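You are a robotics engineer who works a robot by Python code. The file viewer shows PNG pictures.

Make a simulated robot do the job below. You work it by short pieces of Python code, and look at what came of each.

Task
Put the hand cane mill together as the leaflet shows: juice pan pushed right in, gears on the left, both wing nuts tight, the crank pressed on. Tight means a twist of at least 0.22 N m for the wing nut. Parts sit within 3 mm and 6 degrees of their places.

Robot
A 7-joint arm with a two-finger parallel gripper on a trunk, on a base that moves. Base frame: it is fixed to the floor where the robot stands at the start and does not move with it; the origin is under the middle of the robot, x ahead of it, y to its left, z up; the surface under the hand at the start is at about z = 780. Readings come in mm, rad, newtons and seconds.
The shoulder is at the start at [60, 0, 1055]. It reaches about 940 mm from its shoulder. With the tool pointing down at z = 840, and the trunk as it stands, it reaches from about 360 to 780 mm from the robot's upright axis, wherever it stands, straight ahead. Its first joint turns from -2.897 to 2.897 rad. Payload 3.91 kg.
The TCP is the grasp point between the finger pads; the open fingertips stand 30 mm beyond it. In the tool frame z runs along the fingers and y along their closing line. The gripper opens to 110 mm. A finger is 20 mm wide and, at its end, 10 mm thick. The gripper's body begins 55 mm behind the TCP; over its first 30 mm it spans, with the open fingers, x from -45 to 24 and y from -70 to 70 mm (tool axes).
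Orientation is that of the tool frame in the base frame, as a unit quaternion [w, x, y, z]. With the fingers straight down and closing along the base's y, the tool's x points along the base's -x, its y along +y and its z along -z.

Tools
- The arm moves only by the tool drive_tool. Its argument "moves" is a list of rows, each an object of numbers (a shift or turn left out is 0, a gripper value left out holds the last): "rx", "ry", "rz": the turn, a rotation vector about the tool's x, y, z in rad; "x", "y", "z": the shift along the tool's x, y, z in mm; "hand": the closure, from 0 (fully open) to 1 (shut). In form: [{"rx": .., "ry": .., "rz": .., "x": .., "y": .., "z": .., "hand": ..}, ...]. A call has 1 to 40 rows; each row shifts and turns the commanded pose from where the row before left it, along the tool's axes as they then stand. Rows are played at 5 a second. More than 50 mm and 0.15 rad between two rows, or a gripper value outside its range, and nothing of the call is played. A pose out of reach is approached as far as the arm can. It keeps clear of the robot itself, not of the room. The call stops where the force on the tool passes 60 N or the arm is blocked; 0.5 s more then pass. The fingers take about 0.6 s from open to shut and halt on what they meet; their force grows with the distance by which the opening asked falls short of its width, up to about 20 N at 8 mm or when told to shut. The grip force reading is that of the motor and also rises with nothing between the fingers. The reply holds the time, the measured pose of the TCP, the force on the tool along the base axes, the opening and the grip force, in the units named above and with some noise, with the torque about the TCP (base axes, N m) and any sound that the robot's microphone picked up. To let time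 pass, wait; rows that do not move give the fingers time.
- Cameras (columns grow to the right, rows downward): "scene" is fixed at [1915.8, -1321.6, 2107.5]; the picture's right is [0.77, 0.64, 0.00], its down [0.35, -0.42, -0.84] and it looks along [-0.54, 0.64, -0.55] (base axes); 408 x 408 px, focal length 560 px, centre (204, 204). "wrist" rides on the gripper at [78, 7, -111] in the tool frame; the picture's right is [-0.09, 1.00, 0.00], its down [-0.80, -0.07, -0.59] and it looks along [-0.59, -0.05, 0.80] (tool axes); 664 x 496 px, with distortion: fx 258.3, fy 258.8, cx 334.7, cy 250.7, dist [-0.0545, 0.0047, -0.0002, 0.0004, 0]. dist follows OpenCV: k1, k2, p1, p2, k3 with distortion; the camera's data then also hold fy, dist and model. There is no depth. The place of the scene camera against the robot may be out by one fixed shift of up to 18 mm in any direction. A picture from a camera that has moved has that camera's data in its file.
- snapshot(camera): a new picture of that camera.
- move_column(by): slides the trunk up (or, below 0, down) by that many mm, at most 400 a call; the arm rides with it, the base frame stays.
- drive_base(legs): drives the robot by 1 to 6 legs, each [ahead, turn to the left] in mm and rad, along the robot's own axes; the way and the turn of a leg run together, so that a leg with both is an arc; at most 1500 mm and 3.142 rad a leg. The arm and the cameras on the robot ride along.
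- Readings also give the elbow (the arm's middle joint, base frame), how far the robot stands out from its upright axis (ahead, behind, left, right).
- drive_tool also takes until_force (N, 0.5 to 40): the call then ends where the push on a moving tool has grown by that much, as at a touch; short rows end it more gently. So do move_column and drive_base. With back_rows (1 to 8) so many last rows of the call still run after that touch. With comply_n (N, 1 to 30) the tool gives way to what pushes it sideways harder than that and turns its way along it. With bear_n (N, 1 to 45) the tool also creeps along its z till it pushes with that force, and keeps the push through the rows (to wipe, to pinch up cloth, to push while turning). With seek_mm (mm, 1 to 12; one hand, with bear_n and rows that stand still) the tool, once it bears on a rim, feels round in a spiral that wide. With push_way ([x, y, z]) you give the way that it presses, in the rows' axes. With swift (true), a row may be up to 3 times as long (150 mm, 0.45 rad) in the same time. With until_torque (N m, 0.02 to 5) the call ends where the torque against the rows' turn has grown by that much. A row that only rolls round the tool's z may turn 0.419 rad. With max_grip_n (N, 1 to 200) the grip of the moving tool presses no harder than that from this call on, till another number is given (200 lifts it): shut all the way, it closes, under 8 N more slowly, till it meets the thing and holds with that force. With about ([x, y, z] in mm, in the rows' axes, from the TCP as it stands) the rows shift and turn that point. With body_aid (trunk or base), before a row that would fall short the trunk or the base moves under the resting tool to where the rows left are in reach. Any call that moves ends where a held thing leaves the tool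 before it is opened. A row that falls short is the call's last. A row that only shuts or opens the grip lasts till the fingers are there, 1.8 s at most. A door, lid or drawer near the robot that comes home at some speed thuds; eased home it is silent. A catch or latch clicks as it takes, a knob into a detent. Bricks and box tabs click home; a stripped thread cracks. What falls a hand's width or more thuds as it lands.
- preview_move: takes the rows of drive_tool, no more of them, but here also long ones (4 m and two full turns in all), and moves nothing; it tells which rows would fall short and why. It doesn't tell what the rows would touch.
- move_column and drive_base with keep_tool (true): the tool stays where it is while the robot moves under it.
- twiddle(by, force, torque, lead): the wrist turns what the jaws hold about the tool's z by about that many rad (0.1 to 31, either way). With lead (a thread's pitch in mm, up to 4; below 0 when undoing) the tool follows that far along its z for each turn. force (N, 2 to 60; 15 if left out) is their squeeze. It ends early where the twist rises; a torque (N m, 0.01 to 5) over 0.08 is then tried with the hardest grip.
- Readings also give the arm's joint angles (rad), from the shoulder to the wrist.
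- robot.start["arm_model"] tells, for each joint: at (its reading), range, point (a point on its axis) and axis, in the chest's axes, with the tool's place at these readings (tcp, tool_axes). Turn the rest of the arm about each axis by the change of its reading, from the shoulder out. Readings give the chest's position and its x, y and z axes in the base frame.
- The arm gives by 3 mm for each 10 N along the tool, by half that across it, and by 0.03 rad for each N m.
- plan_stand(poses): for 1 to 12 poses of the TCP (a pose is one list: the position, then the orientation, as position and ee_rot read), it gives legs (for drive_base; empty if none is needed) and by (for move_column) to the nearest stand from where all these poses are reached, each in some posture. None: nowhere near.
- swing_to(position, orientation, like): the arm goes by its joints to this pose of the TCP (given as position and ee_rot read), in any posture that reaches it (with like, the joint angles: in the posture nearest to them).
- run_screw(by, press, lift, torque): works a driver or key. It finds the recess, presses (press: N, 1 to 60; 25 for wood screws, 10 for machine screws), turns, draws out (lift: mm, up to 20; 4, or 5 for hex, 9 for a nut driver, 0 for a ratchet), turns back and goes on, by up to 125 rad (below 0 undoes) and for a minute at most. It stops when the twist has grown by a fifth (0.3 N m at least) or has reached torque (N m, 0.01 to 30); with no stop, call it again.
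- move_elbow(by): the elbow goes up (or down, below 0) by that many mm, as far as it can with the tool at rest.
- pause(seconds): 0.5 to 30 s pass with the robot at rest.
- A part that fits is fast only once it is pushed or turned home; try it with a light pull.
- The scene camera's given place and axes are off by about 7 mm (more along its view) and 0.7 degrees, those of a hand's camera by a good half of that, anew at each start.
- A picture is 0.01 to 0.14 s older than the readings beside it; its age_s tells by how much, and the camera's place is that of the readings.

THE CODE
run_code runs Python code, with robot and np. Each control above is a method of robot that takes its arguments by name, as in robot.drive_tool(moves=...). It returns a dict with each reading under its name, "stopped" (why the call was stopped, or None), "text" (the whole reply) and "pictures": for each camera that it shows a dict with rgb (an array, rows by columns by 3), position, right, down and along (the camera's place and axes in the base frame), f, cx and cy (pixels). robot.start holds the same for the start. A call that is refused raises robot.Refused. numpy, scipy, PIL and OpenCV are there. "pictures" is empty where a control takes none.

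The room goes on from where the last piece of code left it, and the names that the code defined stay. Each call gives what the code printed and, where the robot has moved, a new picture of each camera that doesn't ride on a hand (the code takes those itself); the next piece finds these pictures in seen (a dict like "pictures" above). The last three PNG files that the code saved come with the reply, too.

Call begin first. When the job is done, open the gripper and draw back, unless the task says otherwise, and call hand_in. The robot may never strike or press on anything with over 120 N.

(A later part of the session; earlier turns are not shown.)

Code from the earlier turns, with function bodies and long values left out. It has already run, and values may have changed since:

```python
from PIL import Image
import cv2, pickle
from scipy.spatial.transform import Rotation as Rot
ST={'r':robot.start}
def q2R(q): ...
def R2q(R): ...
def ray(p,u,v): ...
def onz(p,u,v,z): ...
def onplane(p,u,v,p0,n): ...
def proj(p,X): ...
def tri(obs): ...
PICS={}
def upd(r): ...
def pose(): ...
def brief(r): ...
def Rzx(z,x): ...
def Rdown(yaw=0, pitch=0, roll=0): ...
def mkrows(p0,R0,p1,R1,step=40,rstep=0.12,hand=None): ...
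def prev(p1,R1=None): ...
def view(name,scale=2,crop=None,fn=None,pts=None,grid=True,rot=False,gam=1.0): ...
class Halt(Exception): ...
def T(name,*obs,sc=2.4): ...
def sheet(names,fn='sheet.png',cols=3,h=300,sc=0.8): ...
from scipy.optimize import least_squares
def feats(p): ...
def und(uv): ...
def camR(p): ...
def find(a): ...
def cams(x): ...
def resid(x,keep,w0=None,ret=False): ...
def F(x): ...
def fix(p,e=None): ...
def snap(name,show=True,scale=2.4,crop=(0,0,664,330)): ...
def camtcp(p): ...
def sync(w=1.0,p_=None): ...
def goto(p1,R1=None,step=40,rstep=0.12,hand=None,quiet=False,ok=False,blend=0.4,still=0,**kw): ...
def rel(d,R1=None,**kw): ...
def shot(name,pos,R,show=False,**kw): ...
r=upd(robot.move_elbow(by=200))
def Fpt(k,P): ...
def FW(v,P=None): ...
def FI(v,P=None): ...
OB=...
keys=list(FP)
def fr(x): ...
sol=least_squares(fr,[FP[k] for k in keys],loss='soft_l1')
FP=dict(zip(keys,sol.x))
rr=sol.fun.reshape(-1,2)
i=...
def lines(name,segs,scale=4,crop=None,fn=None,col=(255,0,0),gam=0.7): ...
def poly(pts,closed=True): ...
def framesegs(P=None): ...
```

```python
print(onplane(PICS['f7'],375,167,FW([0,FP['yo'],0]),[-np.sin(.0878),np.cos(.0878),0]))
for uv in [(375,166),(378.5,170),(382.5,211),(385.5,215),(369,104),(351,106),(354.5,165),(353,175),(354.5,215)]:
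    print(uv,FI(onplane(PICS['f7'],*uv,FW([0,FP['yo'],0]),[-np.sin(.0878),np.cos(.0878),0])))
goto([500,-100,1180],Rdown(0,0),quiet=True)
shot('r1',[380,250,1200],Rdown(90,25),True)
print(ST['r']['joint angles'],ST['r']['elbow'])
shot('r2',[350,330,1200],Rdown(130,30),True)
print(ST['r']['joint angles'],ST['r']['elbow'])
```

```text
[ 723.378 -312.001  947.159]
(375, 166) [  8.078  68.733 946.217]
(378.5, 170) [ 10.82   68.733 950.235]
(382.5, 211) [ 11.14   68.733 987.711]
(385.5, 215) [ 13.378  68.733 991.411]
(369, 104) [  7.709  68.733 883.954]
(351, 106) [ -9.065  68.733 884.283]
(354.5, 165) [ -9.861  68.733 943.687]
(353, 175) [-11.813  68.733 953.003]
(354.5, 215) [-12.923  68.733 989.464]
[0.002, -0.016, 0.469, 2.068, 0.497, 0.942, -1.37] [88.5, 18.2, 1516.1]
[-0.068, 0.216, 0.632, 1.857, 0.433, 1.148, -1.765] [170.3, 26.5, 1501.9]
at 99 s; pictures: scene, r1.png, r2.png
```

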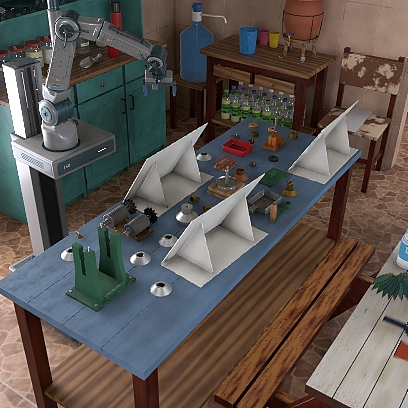

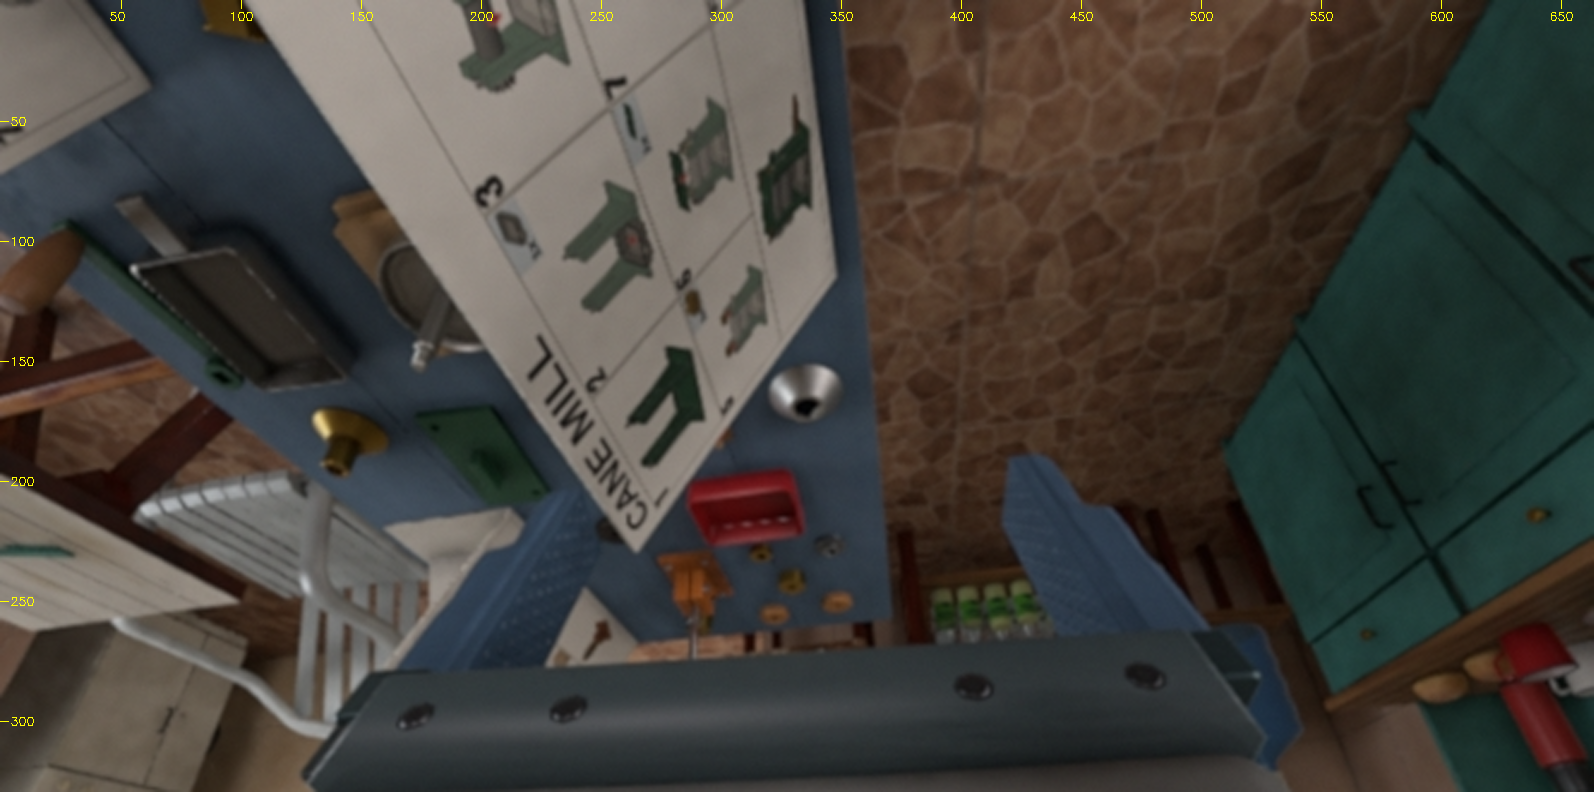

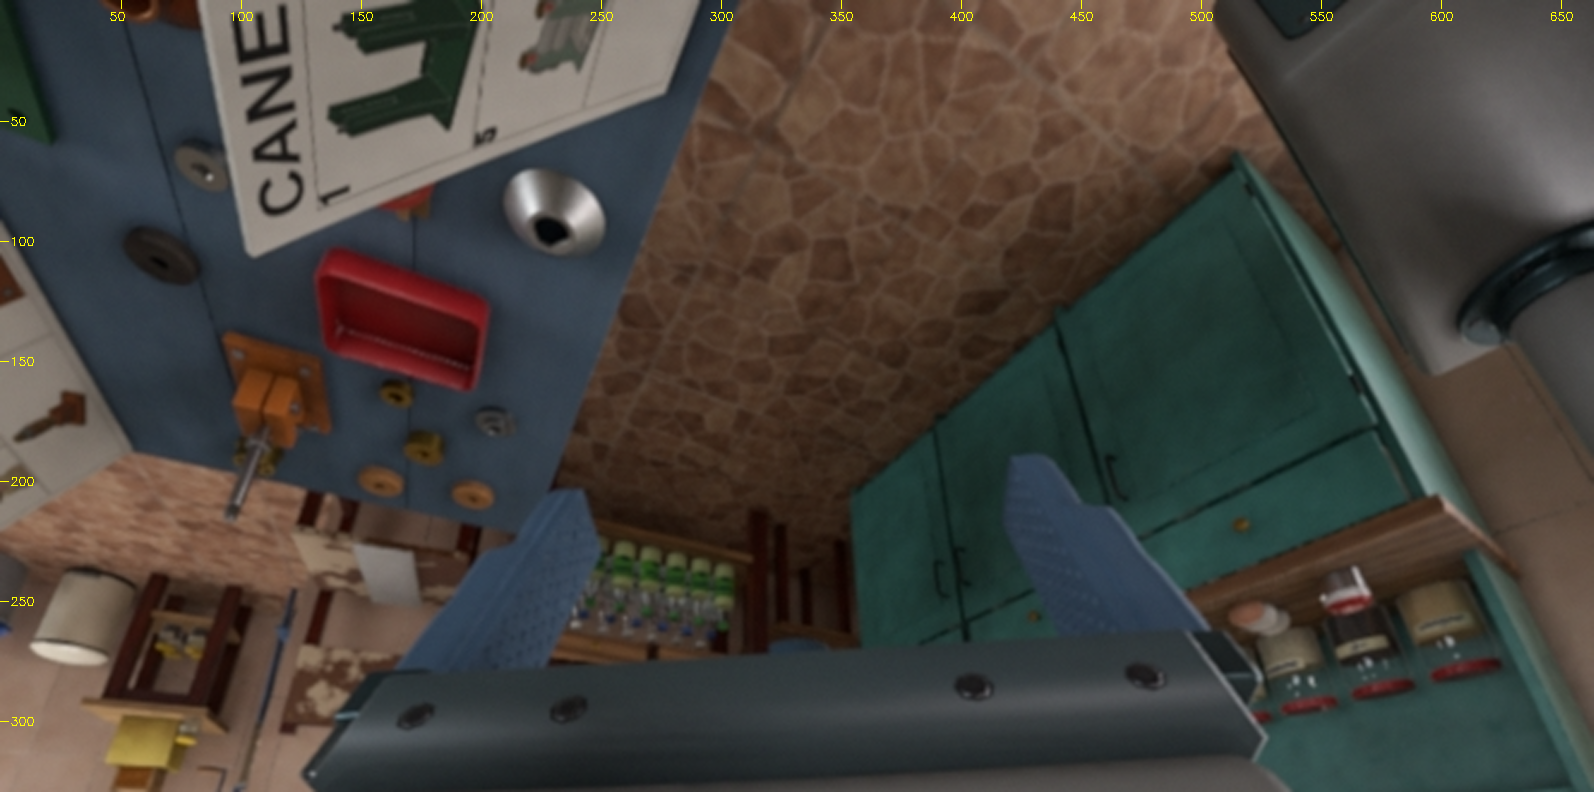

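```python
T('cab corner',('r1',1224,452),('r2',851,494))
T('cab mid',('r1',1297,320),('r2',937,420))
T('cab mid2',('r1',1410,117),('r2',1058,316))
T('cab top corner',('r1',1327,705),('r1',1327,705),('r2',1500,560)) if 0 else None
T('leaf1 tl',('r1',638,552),('r2',250,256))
T('leaf1 bl',('r1',836,277),('r2',666,93))
T('cone',('r1',806,405),('r2',550,231))
print(onz(PICS['r2'],1237/2.4,153/2.4,0),onz(PICS['r2'],1442/2.4,497/2.4,880))
print(onz(PICS['r1'],890/2.4,617/2.4,782),onz(PICS['r1'],843/2.4,0,782),onz(PICS['r2'],741/2.4,0,782),onz(PICS['r2'],552/2.4,490/2.4,782))
view('c6',scale=2.4,crop=(0,0,664,330)); view('c8',scale=2.4,crop=(0,0,664,330)); view('c2',scale=2.4,crop=(0,0,664,330))
```

```text
cab corner [-783.6 1558.2   90.4] [[-0.8, -0.8], [0.3, 0.9]]
cab mid [-803.9 1171.1   22.3] [[0.3, 0.4], [-0.1, -0.4]]
cab mid2 [-715.5  700.6   72.4] [[0.9, 1.5], [-0.0, -1.4]]
leaf1 tl [ 500.6  469.9 1045.7] [[-0.7, -0.3], [1.3, 1.2]]
leaf1 bl [353.1 450.2 802. ] [[-0.1, -0.1], [0.1, 0.2]]
cone [387.6 591.9 798.3] [[0.0, -0.0], [0.0, 0.0]]
[-739.692  274.055    0.   ] [-598.623  254.348  880.   ]
[ 274.185 1121.975  782.   ] [341.507 277.694 782.   ] [334.112 386.581 782.   ] [279.24  979.539 782.   ]
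at 99 s; pictures: c6.png, c8.png, c2.png
```

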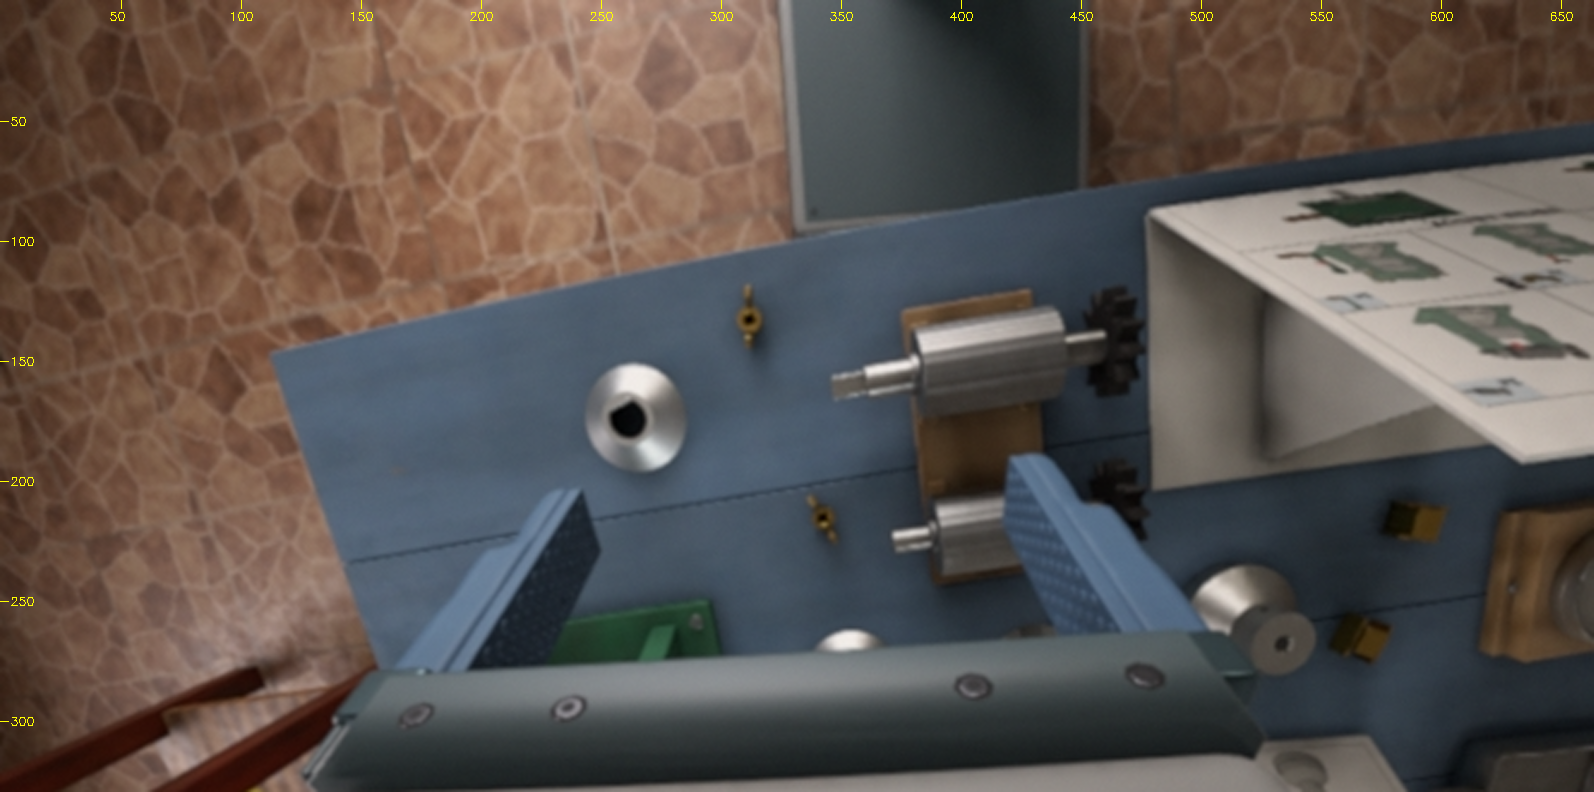

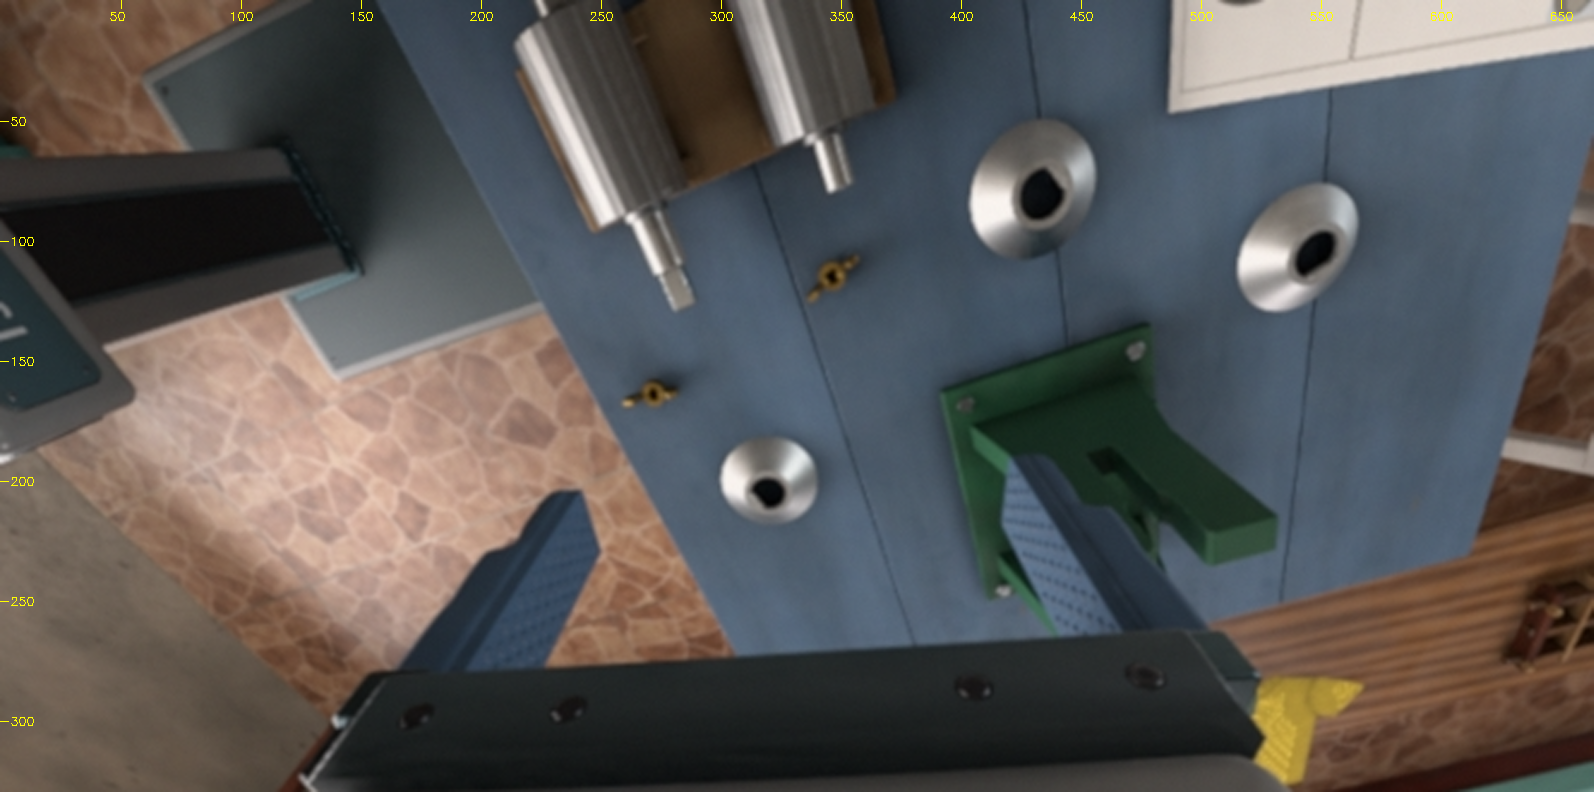

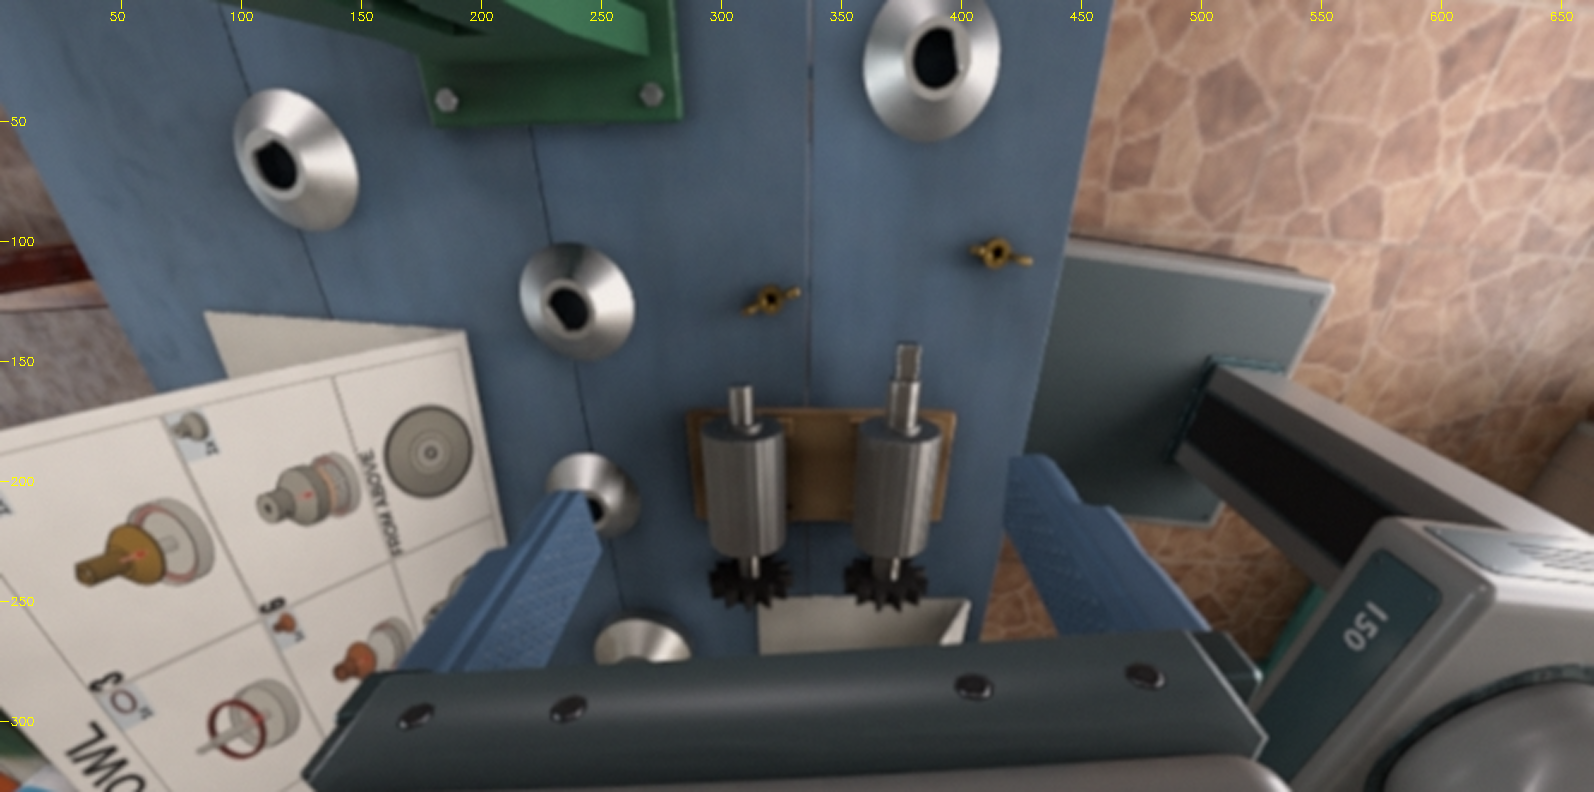

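```python
T('chassis RR',('c8',338,378),('c2',1333,287))
T('chassis RL',('c8',143,78),('c2',1215,524))
T('platform FR',('c8',135,392),('c2',1385,520))
goto([380,250,1200],Rdown(60,10),quiet=True)
goto([450,-150,1150],Rdown(0,10),quiet=True)
prev([330,-420,950],Rdown(0,10))
shot('r3',[330,-420,1000],Rdown(0,-5),True)
print(ST['r']['joint angles'],ST['r']['elbow'])
shot('r4',[260,-420,1000],Rdown(-60,0,20),True)
print(ST['r']['joint angles'],ST['r']['elbow'])
```

```text
chassis RR [-217.2 -206.9  266.8] [[-0.5, 0.1], [-0.5, -0.1]]
chassis RL [-270.5  220.3  208.7] [[-1.0, 0.2], [-0.6, -0.3]]
platform FR [ 165.3 -124.5  889. ] [[-0.8, 0.3], [-0.7, -0.3]]
every row is in reach
[0.831, 0.592, -0.187, 1.798, 0.045, 0.81, -1.021] [218.5, -183.1, 1430.8]
[1.112, 0.545, -0.202, 1.932, 0.606, 0.855, -0.686] [154.3, -207.3, 1439.7]
at 109 s; pictures: scene, r3.png, r4.png
```

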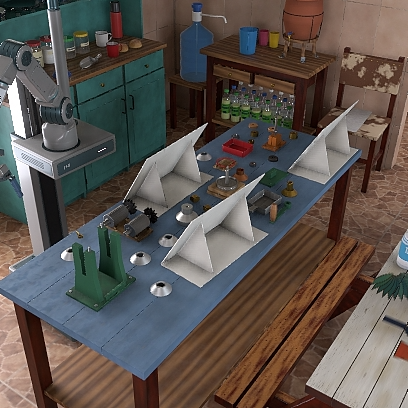

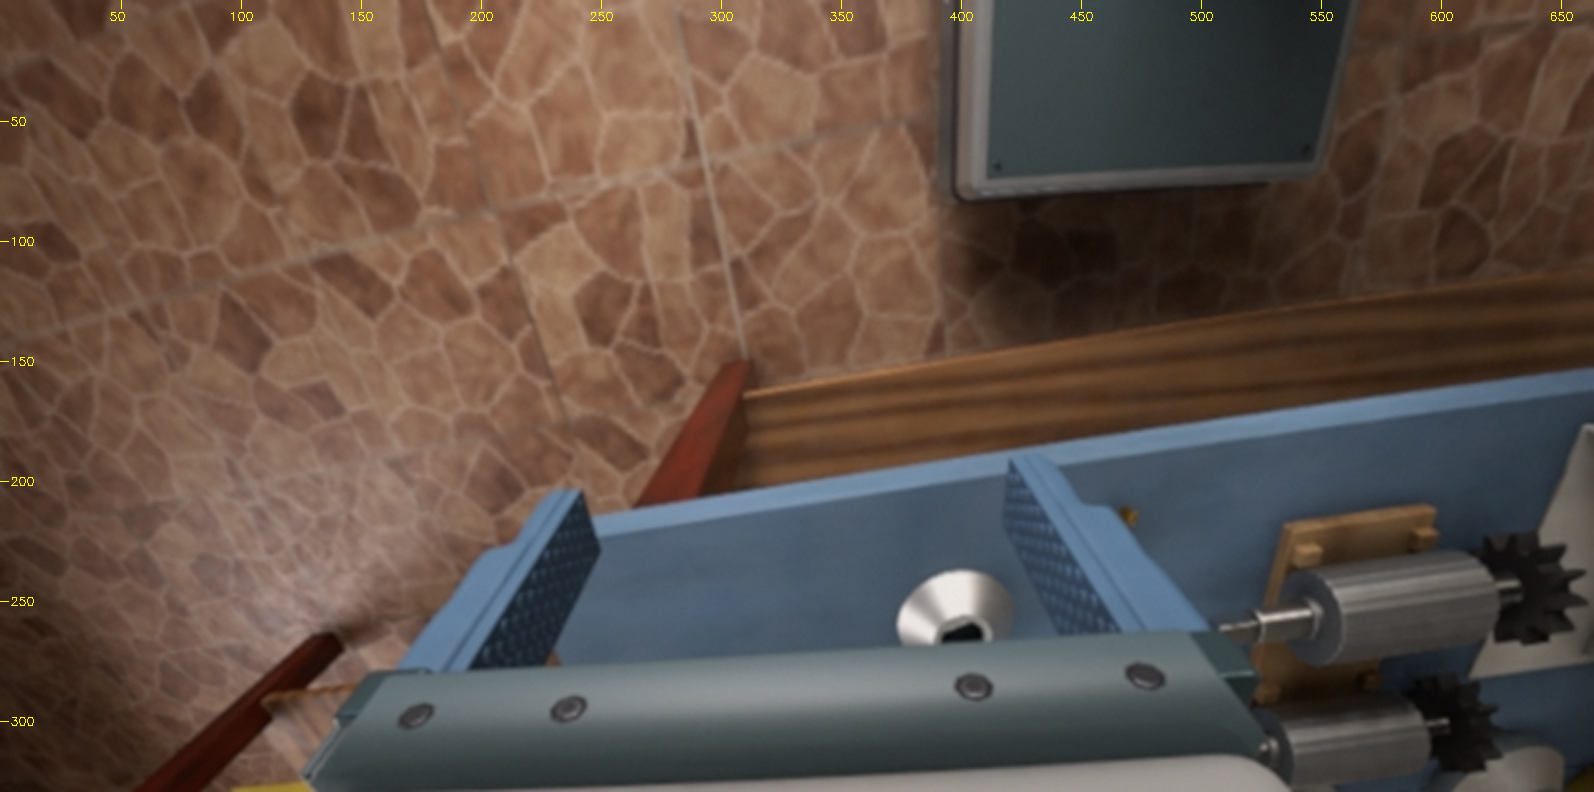

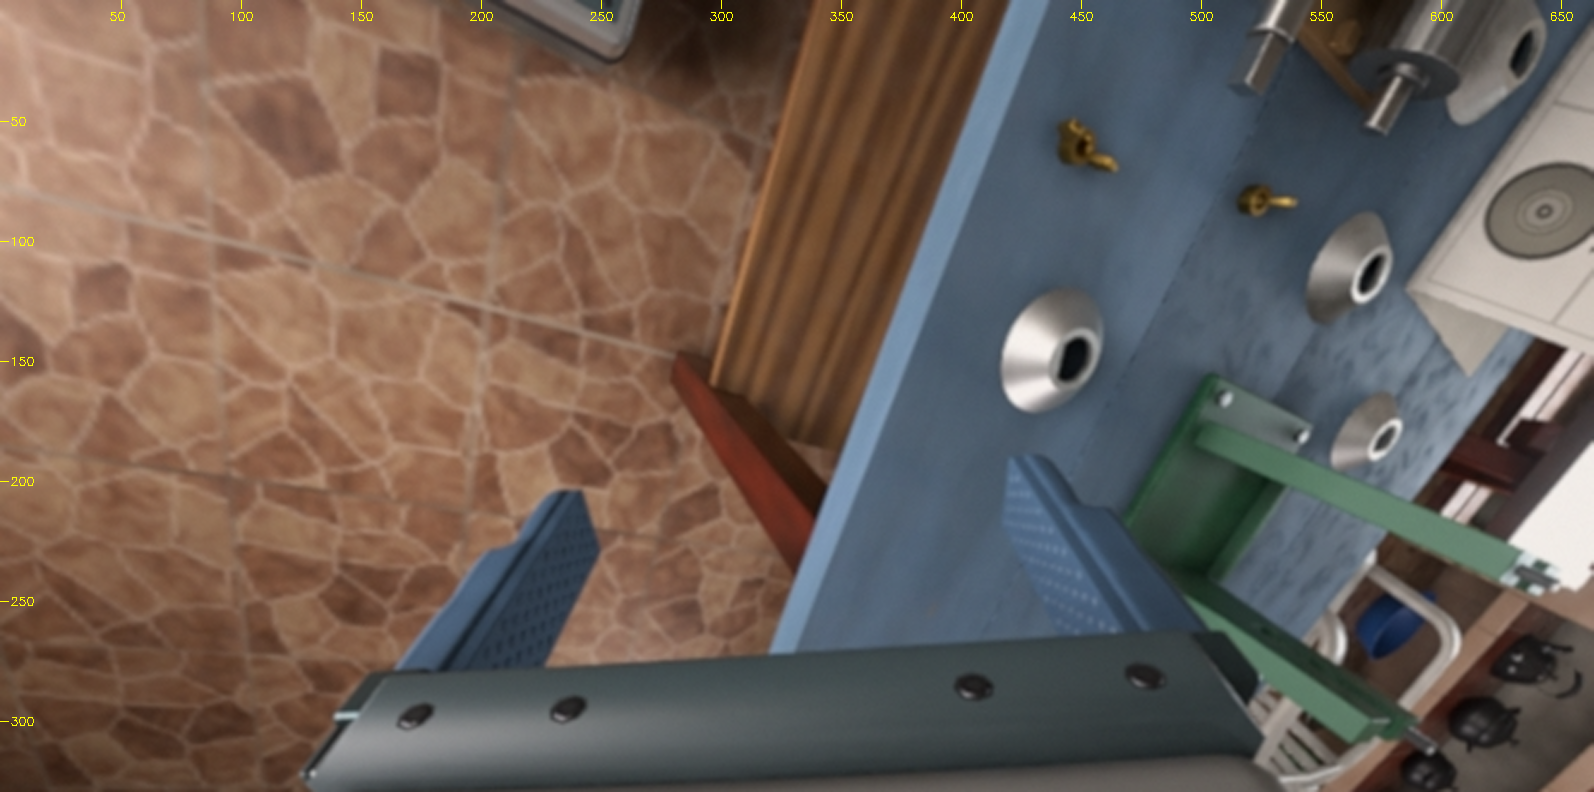

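```python
T('shelf',('r3',745,396),('r4',712,385))
T('foot',('r3',750,360),('r4',680,352))
T('chassis FR',('r3',975,188),('r4',612,50))
print(FI([[416,-597,0],[341.5,277.7,0],[274,1122,0]]))
AM=robot.start['arm_model']
def fk(q,chest=None,axes=None):
    chest=np.array(ST['r']['chest position']) if chest is None else np.array(chest)
    A=np.array(ST['r']['chest axes']).T if axes is None else axes
    R=np.eye(3);t=np.zeros(3);P=[];Rl=[]
    for i in range(7):
        p_=np.array(AM['point'][i]);a=np.array(AM['axis'][i]);a=a/np.linalg.norm(a)
        P.append(R@p_+t)
        Ri=Rot.from_rotvec(a*(q[i]-AM['at'][i])).as_matrix()
        t=t+R@(p_-Ri@p_);R=R@Ri;Rl.append(R)
    P.append(R@np.array(AM['tcp'])+t)
    return np.array(P)@A.T+chest, A@R@np.array(AM['tool_axes']).T
P_,R_=fk(ST['r']['joint angles']);print(P_,pose()[0],ST['r']['elbow']); print(R_-pose()[1])
P_=np.array(AM['point']); print(np.linalg.norm(np.diff(P_,axis=0),axis=1),np.linalg.norm(P_[5]-P_[3]),np.linalg.norm(P_[3]-P_[1]))
```

```text
shelf [ 464.5 -518.6  222.5] [[-0.4, -0.3], [0.4, -0.3]]
foot [ 452.8 -523.3   19.4] [[0.5, 0.2], [-0.4, 0.4]]
chassis FR [ 232.9 -220.2  278.5] [[-1.8, -1.6], [2.3, -1.4]]
[[-323.185 -188.213    0.   ]
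 [-320.694  689.65     0.   ]
 [-313.896 1536.617    0.   ]]
[[  60.268   -0.184  974.988]
 [  60.3     -0.2   1134.988]
 [  86.383  -53.198 1232.451]
 [ 154.758 -208.566 1440.675]
 [ 176.342 -305.84  1377.087]
 [ 199.569 -453.804 1192.056]
 [ 220.497 -442.153 1126.281]
 [ 260.861 -419.687  999.431]] [ 261.8 -420.2 1000.1] [154.3, -207.3, 1439.7]
[[ 0.003  0.001  0.002]
 [ 0.001 -0.002 -0.001]
 [-0.001  0.001  0.   ]]
[160.    113.965 268.648 118.201 238.054  70.   ] 352.0819648888594 381.81521708805684
at 109 s; pictures: none, as the robot has not moved
```

```python
YAW=FP['yaw']
def RF(yaw=0,pitch=0,roll=0): return Rdown(YAW+yaw,pitch,roll)
def base():
    r=ST['r']; A=np.array(r['chest axes']); c=np.array(r['chest position']); return c[:2],np.arctan2(A[0][1],A[0][0])
def legs(L,**kw):
    r=upd(robot.drive_base(legs=[[float(a),float(b)] for a,b in L],**kw)); sync(); brief(r)
    c,h=base(); print('base',r['robot x, y, heading'],'chest',r['chest position'],'F',FI([c[0],c[1],0])[:2],'head',np.degrees(h)-YAW)
    if r['stopped']: raise Halt('base stopped')
    return r
goto([330,-350,1150],Rdown(0,0),quiet=True)
goto([420,0,1200],Rdown(0,0),quiet=True)
r=upd(robot.move_column(by=28)); sync(); print(r['text'])
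a5=np.radians(YAW)
legs([[0,a5+np.pi/2],[310,0],[0,-np.pi/2]])
```

```text
time: 115.2
position: [420.8, -1.5, 1229.3]
ee_rot: [0.0, -0.001, 1.0, -0.001]
force: [0.4, -0.1, 0.9]
wrist_torque: [-0.02, 0.06, 0.04]
grip_width: 110.2
gripper_force: 0.1
joint angles: [0.323, -0.03, 0.312, 2.019, 0.009, 1.152, -0.017]
elbow: [87.1, 0.8, 1543.0]
trunk travel left (down, up): [-608.0, 2.0]
robot x, y, heading: [-2.4, 3.3, 0.0]
stands out: [467.0, 250.0, 258.0, 258.0]
chest position: [0.1, -0.3, 1161.8]
chest axes: [[1.0, 0.0, 0.0], [0.0, 1.0, -0.0001], [0.0, 0.0001, 1.0]]
t 125.0 pos [396.5, 331.7, 1227.8] q [-0.001, -0.024, 1.0, -0.001] F [0.2, 0.2, 0.2] T [-0.01, -0.02, 0.01] w 110.2 gf 0.2 stop None
base [-20.8, 308.8, 0.054] chest [-24.7, 310.0, 1161.2] F [-682.651  753.939] head -1.8551415347650528
at 125 s; pictures: scene
```

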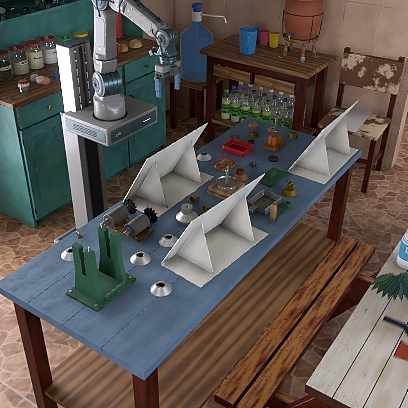

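```python
legs([[0,np.radians(1.85)],[135,0]])
def seg_pts(A,B,n=40): return np.linspace(A,B,n)
def quad(A,B,C,D,n=25): 
    return np.concatenate([np.linspace(a,b,n) for a,b in zip(np.linspace(A,D,n),np.linspace(B,C,n))])
OBS={'leaf1':quad([385,40,782],[347,455,782],[495,472,1052],[520,58,1052]),
     'leaf2':quad([792,-159,782],[799,263,782],[928,268,1052],[921,-150,1052]),
     'leaf3':quad([783,725,782],[750,1140,782],[880,1150,1052],[912,722,1052]),
     'mill':np.concatenate([quad(FW([-50,y,790]),FW([50,y,790]),FW([42,y,1000]),FW([-42,y,1000]),12) for y in(-68,-50,50,68)])}
def segd(X,A,B):
    d=B-A;t=np.clip((X-A)@d/(d@d),0,1);return np.linalg.norm(X-A-t[:,None]*d,axis=1).min()
def clear(q=None,chest=None,pr=True):
    P,R=fk(q if q is not None else ST['r']['joint angles'],chest)
    caps={'upper':(P[1],P[3],60),'fore1':(P[3],P[4],55),'fore2':(P[4],P[5],52),'wrist':(P[5],P[7]-R[:,2]*125,52)}
    out={}
    for o,X in OBS.items():
        ds={k:segd(X,A,B)-r_ for k,(A,B,r_) in caps.items()}
        Xt=(X-P[7])@R
        for k,lo,hi in [('body',[-45,-72,-85],[24,72,-55]),('body2',[-50,-90,-135],[40,90,-85]),('cam',[30,-30,-140],[105,40,-90])]:
            ds[k]=np.linalg.norm(np.maximum(0,np.maximum(np.array(lo)-Xt,Xt-hi)),axis=1).min()
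        k=min(ds,key=ds.get); out[o]=(k,int(ds[k]))
    if pr: print('clear',{k:v for k,v in out.items() if v[1]<200},'elbow F',FI(P[3]).round(),'q',np.round(q if q is not None else ST['r']['joint angles'],2))
    return out
goto(FW([50,780,1180]),RF(0,10)); clear()
shot('p1',FW([150,780,1100]),RF(0,15),True); clear()
```

```text
t 126.9 pos [533.8, 357.9, 1228.8] q [0.0, -0.042, 0.999, -0.002] F [0.0, -0.1, 0.2] T [0.0, 0.02, 0.06] w 110.2 gf 0.0 stop None
base [113.1, 319.9, 0.087] chest [113.8, 321.0, 1161.4] F [-543.72   752.751] head 0.029236778953706022
t 128.4 pos [700.2, 399.7, 1179.2] q [0.085, -0.044, 0.995, 0.004] F [-0.6, -0.4, 0.5] T [0.0, -0.01, -0.02] w 110.2 gf 0.0 stop None
   > joints allow a turn about the tool's z of: [3.84, -3.84]
clear {} elbow F [-313.  731. 1503.] q [ 0.19  0.37  0.32  1.68 -0.16  0.95  0.18]
clear {'leaf2': ('body', 159)} elbow F [-221.  730. 1438.] q [ 0.12  0.67  0.26  1.44 -0.24  0.8   0.21]
at 130 s; pictures: scene, p1.png
```

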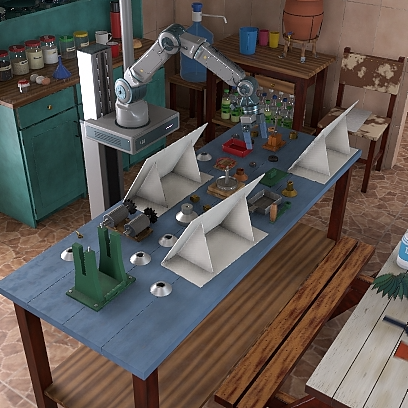

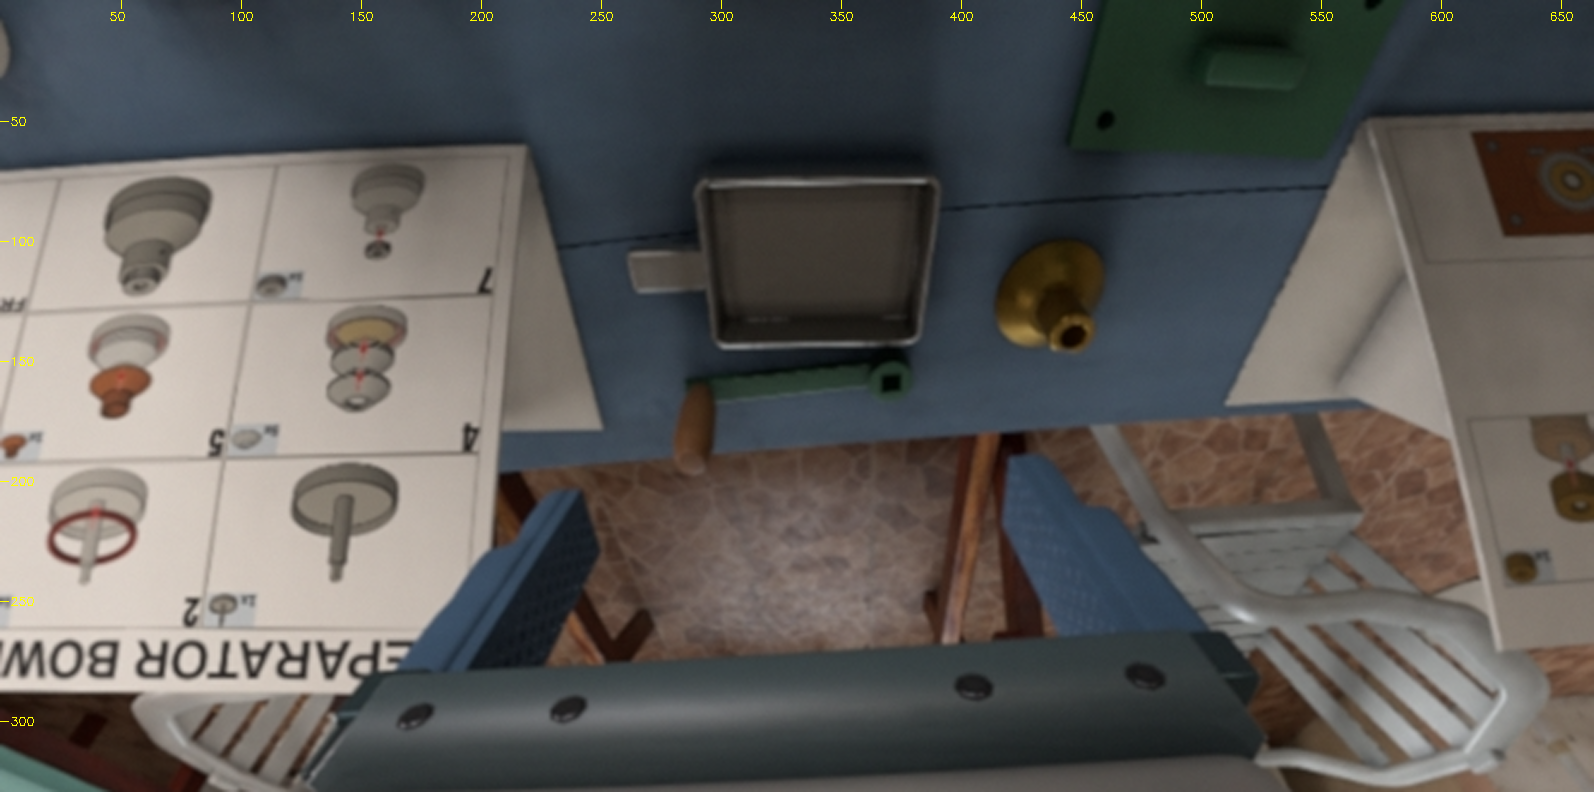

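```python
X=T('caphole1 old',('b1',1192,381),('b2',1082,116),('b3',1416,407)); print((proj(PICS['p1'],X)+.5)*2.4, (1106,120))
X=T('crankhole old',('b2',898,327),('b3',1241,560),('b4',1530,626)); print((proj(PICS['p1'],X)+.5)*2.4, (891,382))
X=T('leaf2 bl',('b3',1056,409),('b1',813,389),('b2',597,138),('b4',1420,503)); print((proj(PICS['p1'],X)+.5)*2.4, (526,145))
shot('p2',FW([200,780,950]),RF(0,10),True); clear()
shot('p3',FW([195,760,950]),RF(-90,0),True,rstep=0.1); clear()
```

```text
caphole1 old [784.9 582.7 789.6] [[-0.1, 0.1], [0.1, -0.3], [0.1, 0.1]]
[1099.443  120.284] (1106, 120)
crankhole old [940.1 481.1 798.6] [[0.1, -0.4], [-0.3, 0.6], [0.3, -0.3]]
[886.825 379.342] (891, 382)
leaf2 bl [798.4 264.6 787.2] [[0.0, 0.0], [0.1, -0.2], [-0.1, 0.3], [-0.1, -0.0]]
[521.74  144.908] (526, 145)
clear {'leaf1': ('upper', 179), 'leaf2': ('body2', 62)} elbow F [-138.  732. 1324.] q [ 0.09  1.04  0.24  1.17 -0.3   0.79  0.21]
clear {'leaf1': ('upper', 159), 'leaf2': ('body2', 79)} elbow F [-126.  768. 1297.] q [-0.05  1.11 -0.1   0.99  0.1   1.05  1.53]
at 135 s; pictures: scene, p2.png, p3.png
```

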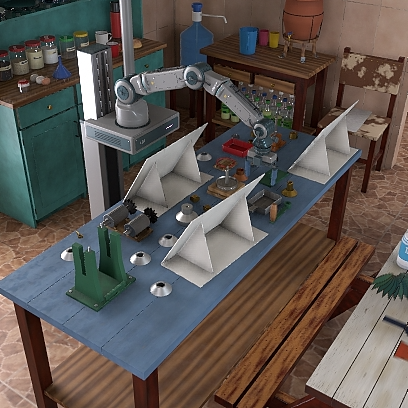

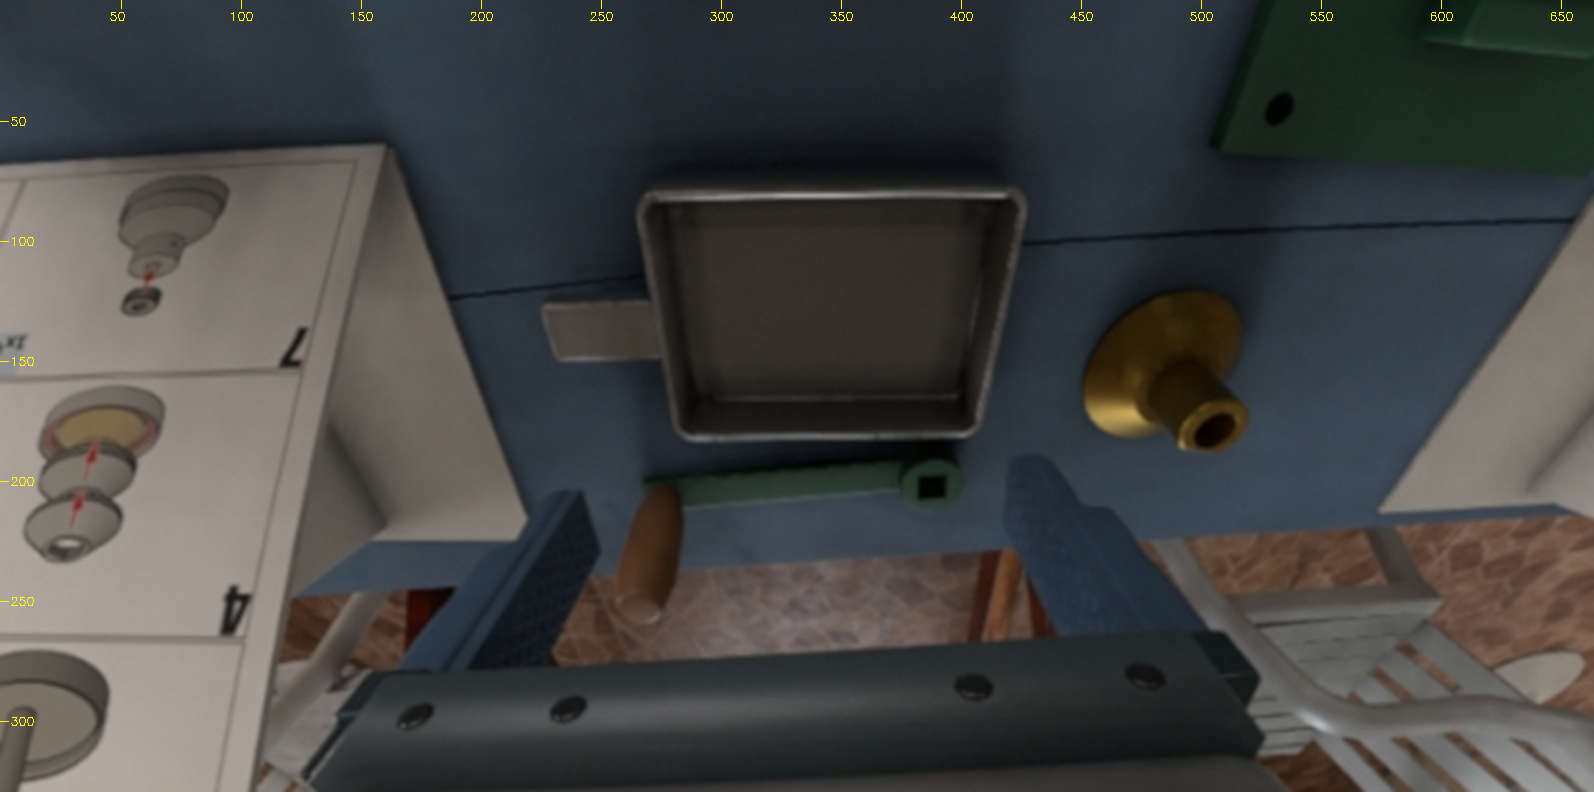

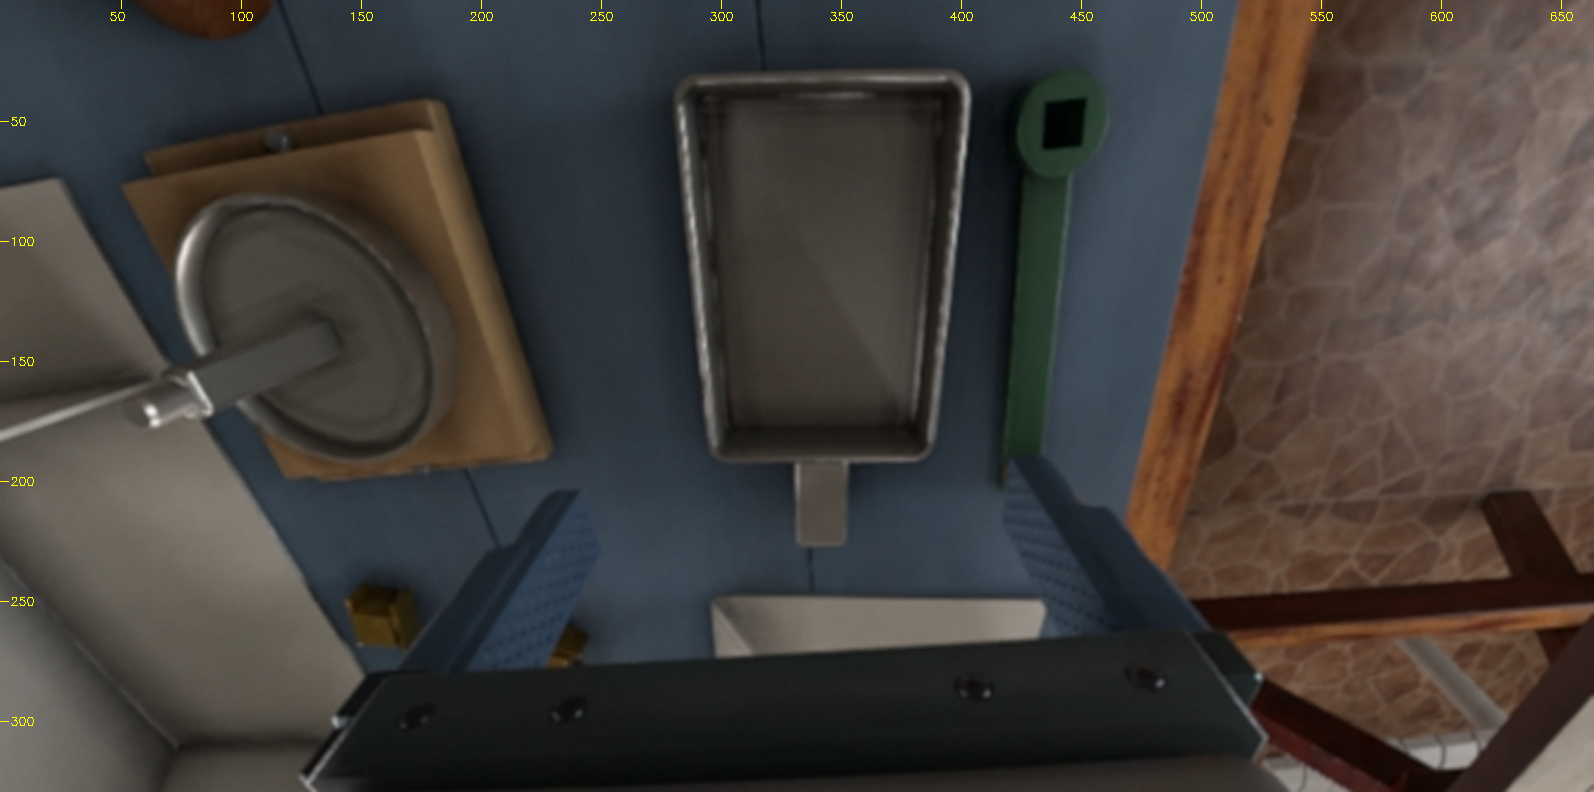

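```python
def px(u,v,sc=2.4): return (u+.5)/sc-.5,(v+.5)/sc-.5
def fitlines(model,x0,obs,sc=2.4):
    # obs: (pic, key, u, v); model(x)->dict key->(A,B) line or point
    def f(x):
        Md=model(x); out=[]
        for n,k,u,v in obs:
            o,d=ray(PICS[n],*px(u,v,sc)); g=Md[k]
            if isinstance(g,tuple):
                A,B=g; nn=np.cross(A-o,B-o); nn/=np.linalg.norm(nn); out.append(258*nn@d)
            else: out+=list(proj(PICS[n],g)-px(u,v,sc))
        return np.array(out)
    s_=least_squares(f,x0,loss='soft_l1'); print('fit',s_.x.round(2),'rms',np.sqrt((s_.fun**2).mean()).round(2),'max',np.abs(s_.fun).max().round(2)); return s_.x
def loc(cx,cy,yaw):
    a=np.radians(yaw); return lambda u,v,z: np.array([cx+np.cos(a)*u-np.sin(a)*v,cy+np.sin(a)*u+np.cos(a)*v,z])
def panm(x):
    cx,cy,yaw,hl,hw,z,sl,sw,sz=x; L=loc(cx,cy,yaw)
    return dict(near=(L(-hl,hw,z),L(hl,hw,z)),far=(L(-hl,-hw,z),L(hl,-hw,z)),front=(L(-hl,hw,z),L(-hl,-hw,z)),rear=(L(hl,hw,z),L(hl,-hw,z)),sn=L(-sl,sw,sz),sf=L(-sl,-sw,sz))
obs=[('p2','near',700,189),('p2','near',980,187),('p2','far',720,441),('p2','far',950,438),('p2','front',640,230),('p2','front',672,410),('p2','rear',1025,220),('p2','rear',985,410),('p2','sn',541,304),('p2','sf',556,362),
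('p3','near',677,130),('p3','near',705,430),('p3','far',969,130),('p3','far',939,430),('p3','rear',720,73),('p3','rear',930,71),('p3','front',740,463),('p3','front',900,462),('p3','sn',797,546),('p3','sf',847,545),
('p1','near',730,178),('p1','near',910,177),('p1','far',740,348),('p1','far',900,345),('p1','front',697,200),('p1','front',713,330),('p1','rear',939,200),('p1','rear',921,330),('p1','sn',627,252),('p1','sf',633,294)]
PAN=fitlines(panm,[858,423,90,65,47,812,110,12,803],obs)
print(FI([PAN[0],PAN[1],0]))
T('hub',('p1',891,382),('p2',932,486),('p3',1064,123))
T('handle top',('p1',690,464),('p2',640,607))
T('arm end',('p1',685,383),('p2',643,482),('p3',1001,489))
T('spindle',('p3',148,410),('b1',1078,236),('b3',1411,262))
lines('p3',[v for v in panm(PAN).values() if isinstance(v,tuple)],scale=5,crop=(260,10,480,240))
view('p2',scale=6,crop=(210,60,450,270),gam=0.6)
```

```text
fit [856.94 427.37  90.89  66.33  48.59 816.22 109.91  11.78 814.5 ] rms 0.95 max 2.15
[205.88  793.543   0.   ]
hub [940.  482.1 802.7] [[-1.1, -0.0], [0.1, 0.5], [-0.4, -2.4]]
handle top [962.5 344.3 863. ] [[-0.5, -0.3], [0.7, 0.4]]
arm end [946.8 335.5 791. ] [[-0.6, -0.2], [0.1, 1.1], [-0.6, -1.0]]
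spindle [661.6 412.2 899.7] [[3.2, 2.2], [1.7, 0.5], [0.0, -1.1]]
at 135 s; pictures: p3_o.png, p2.png
```

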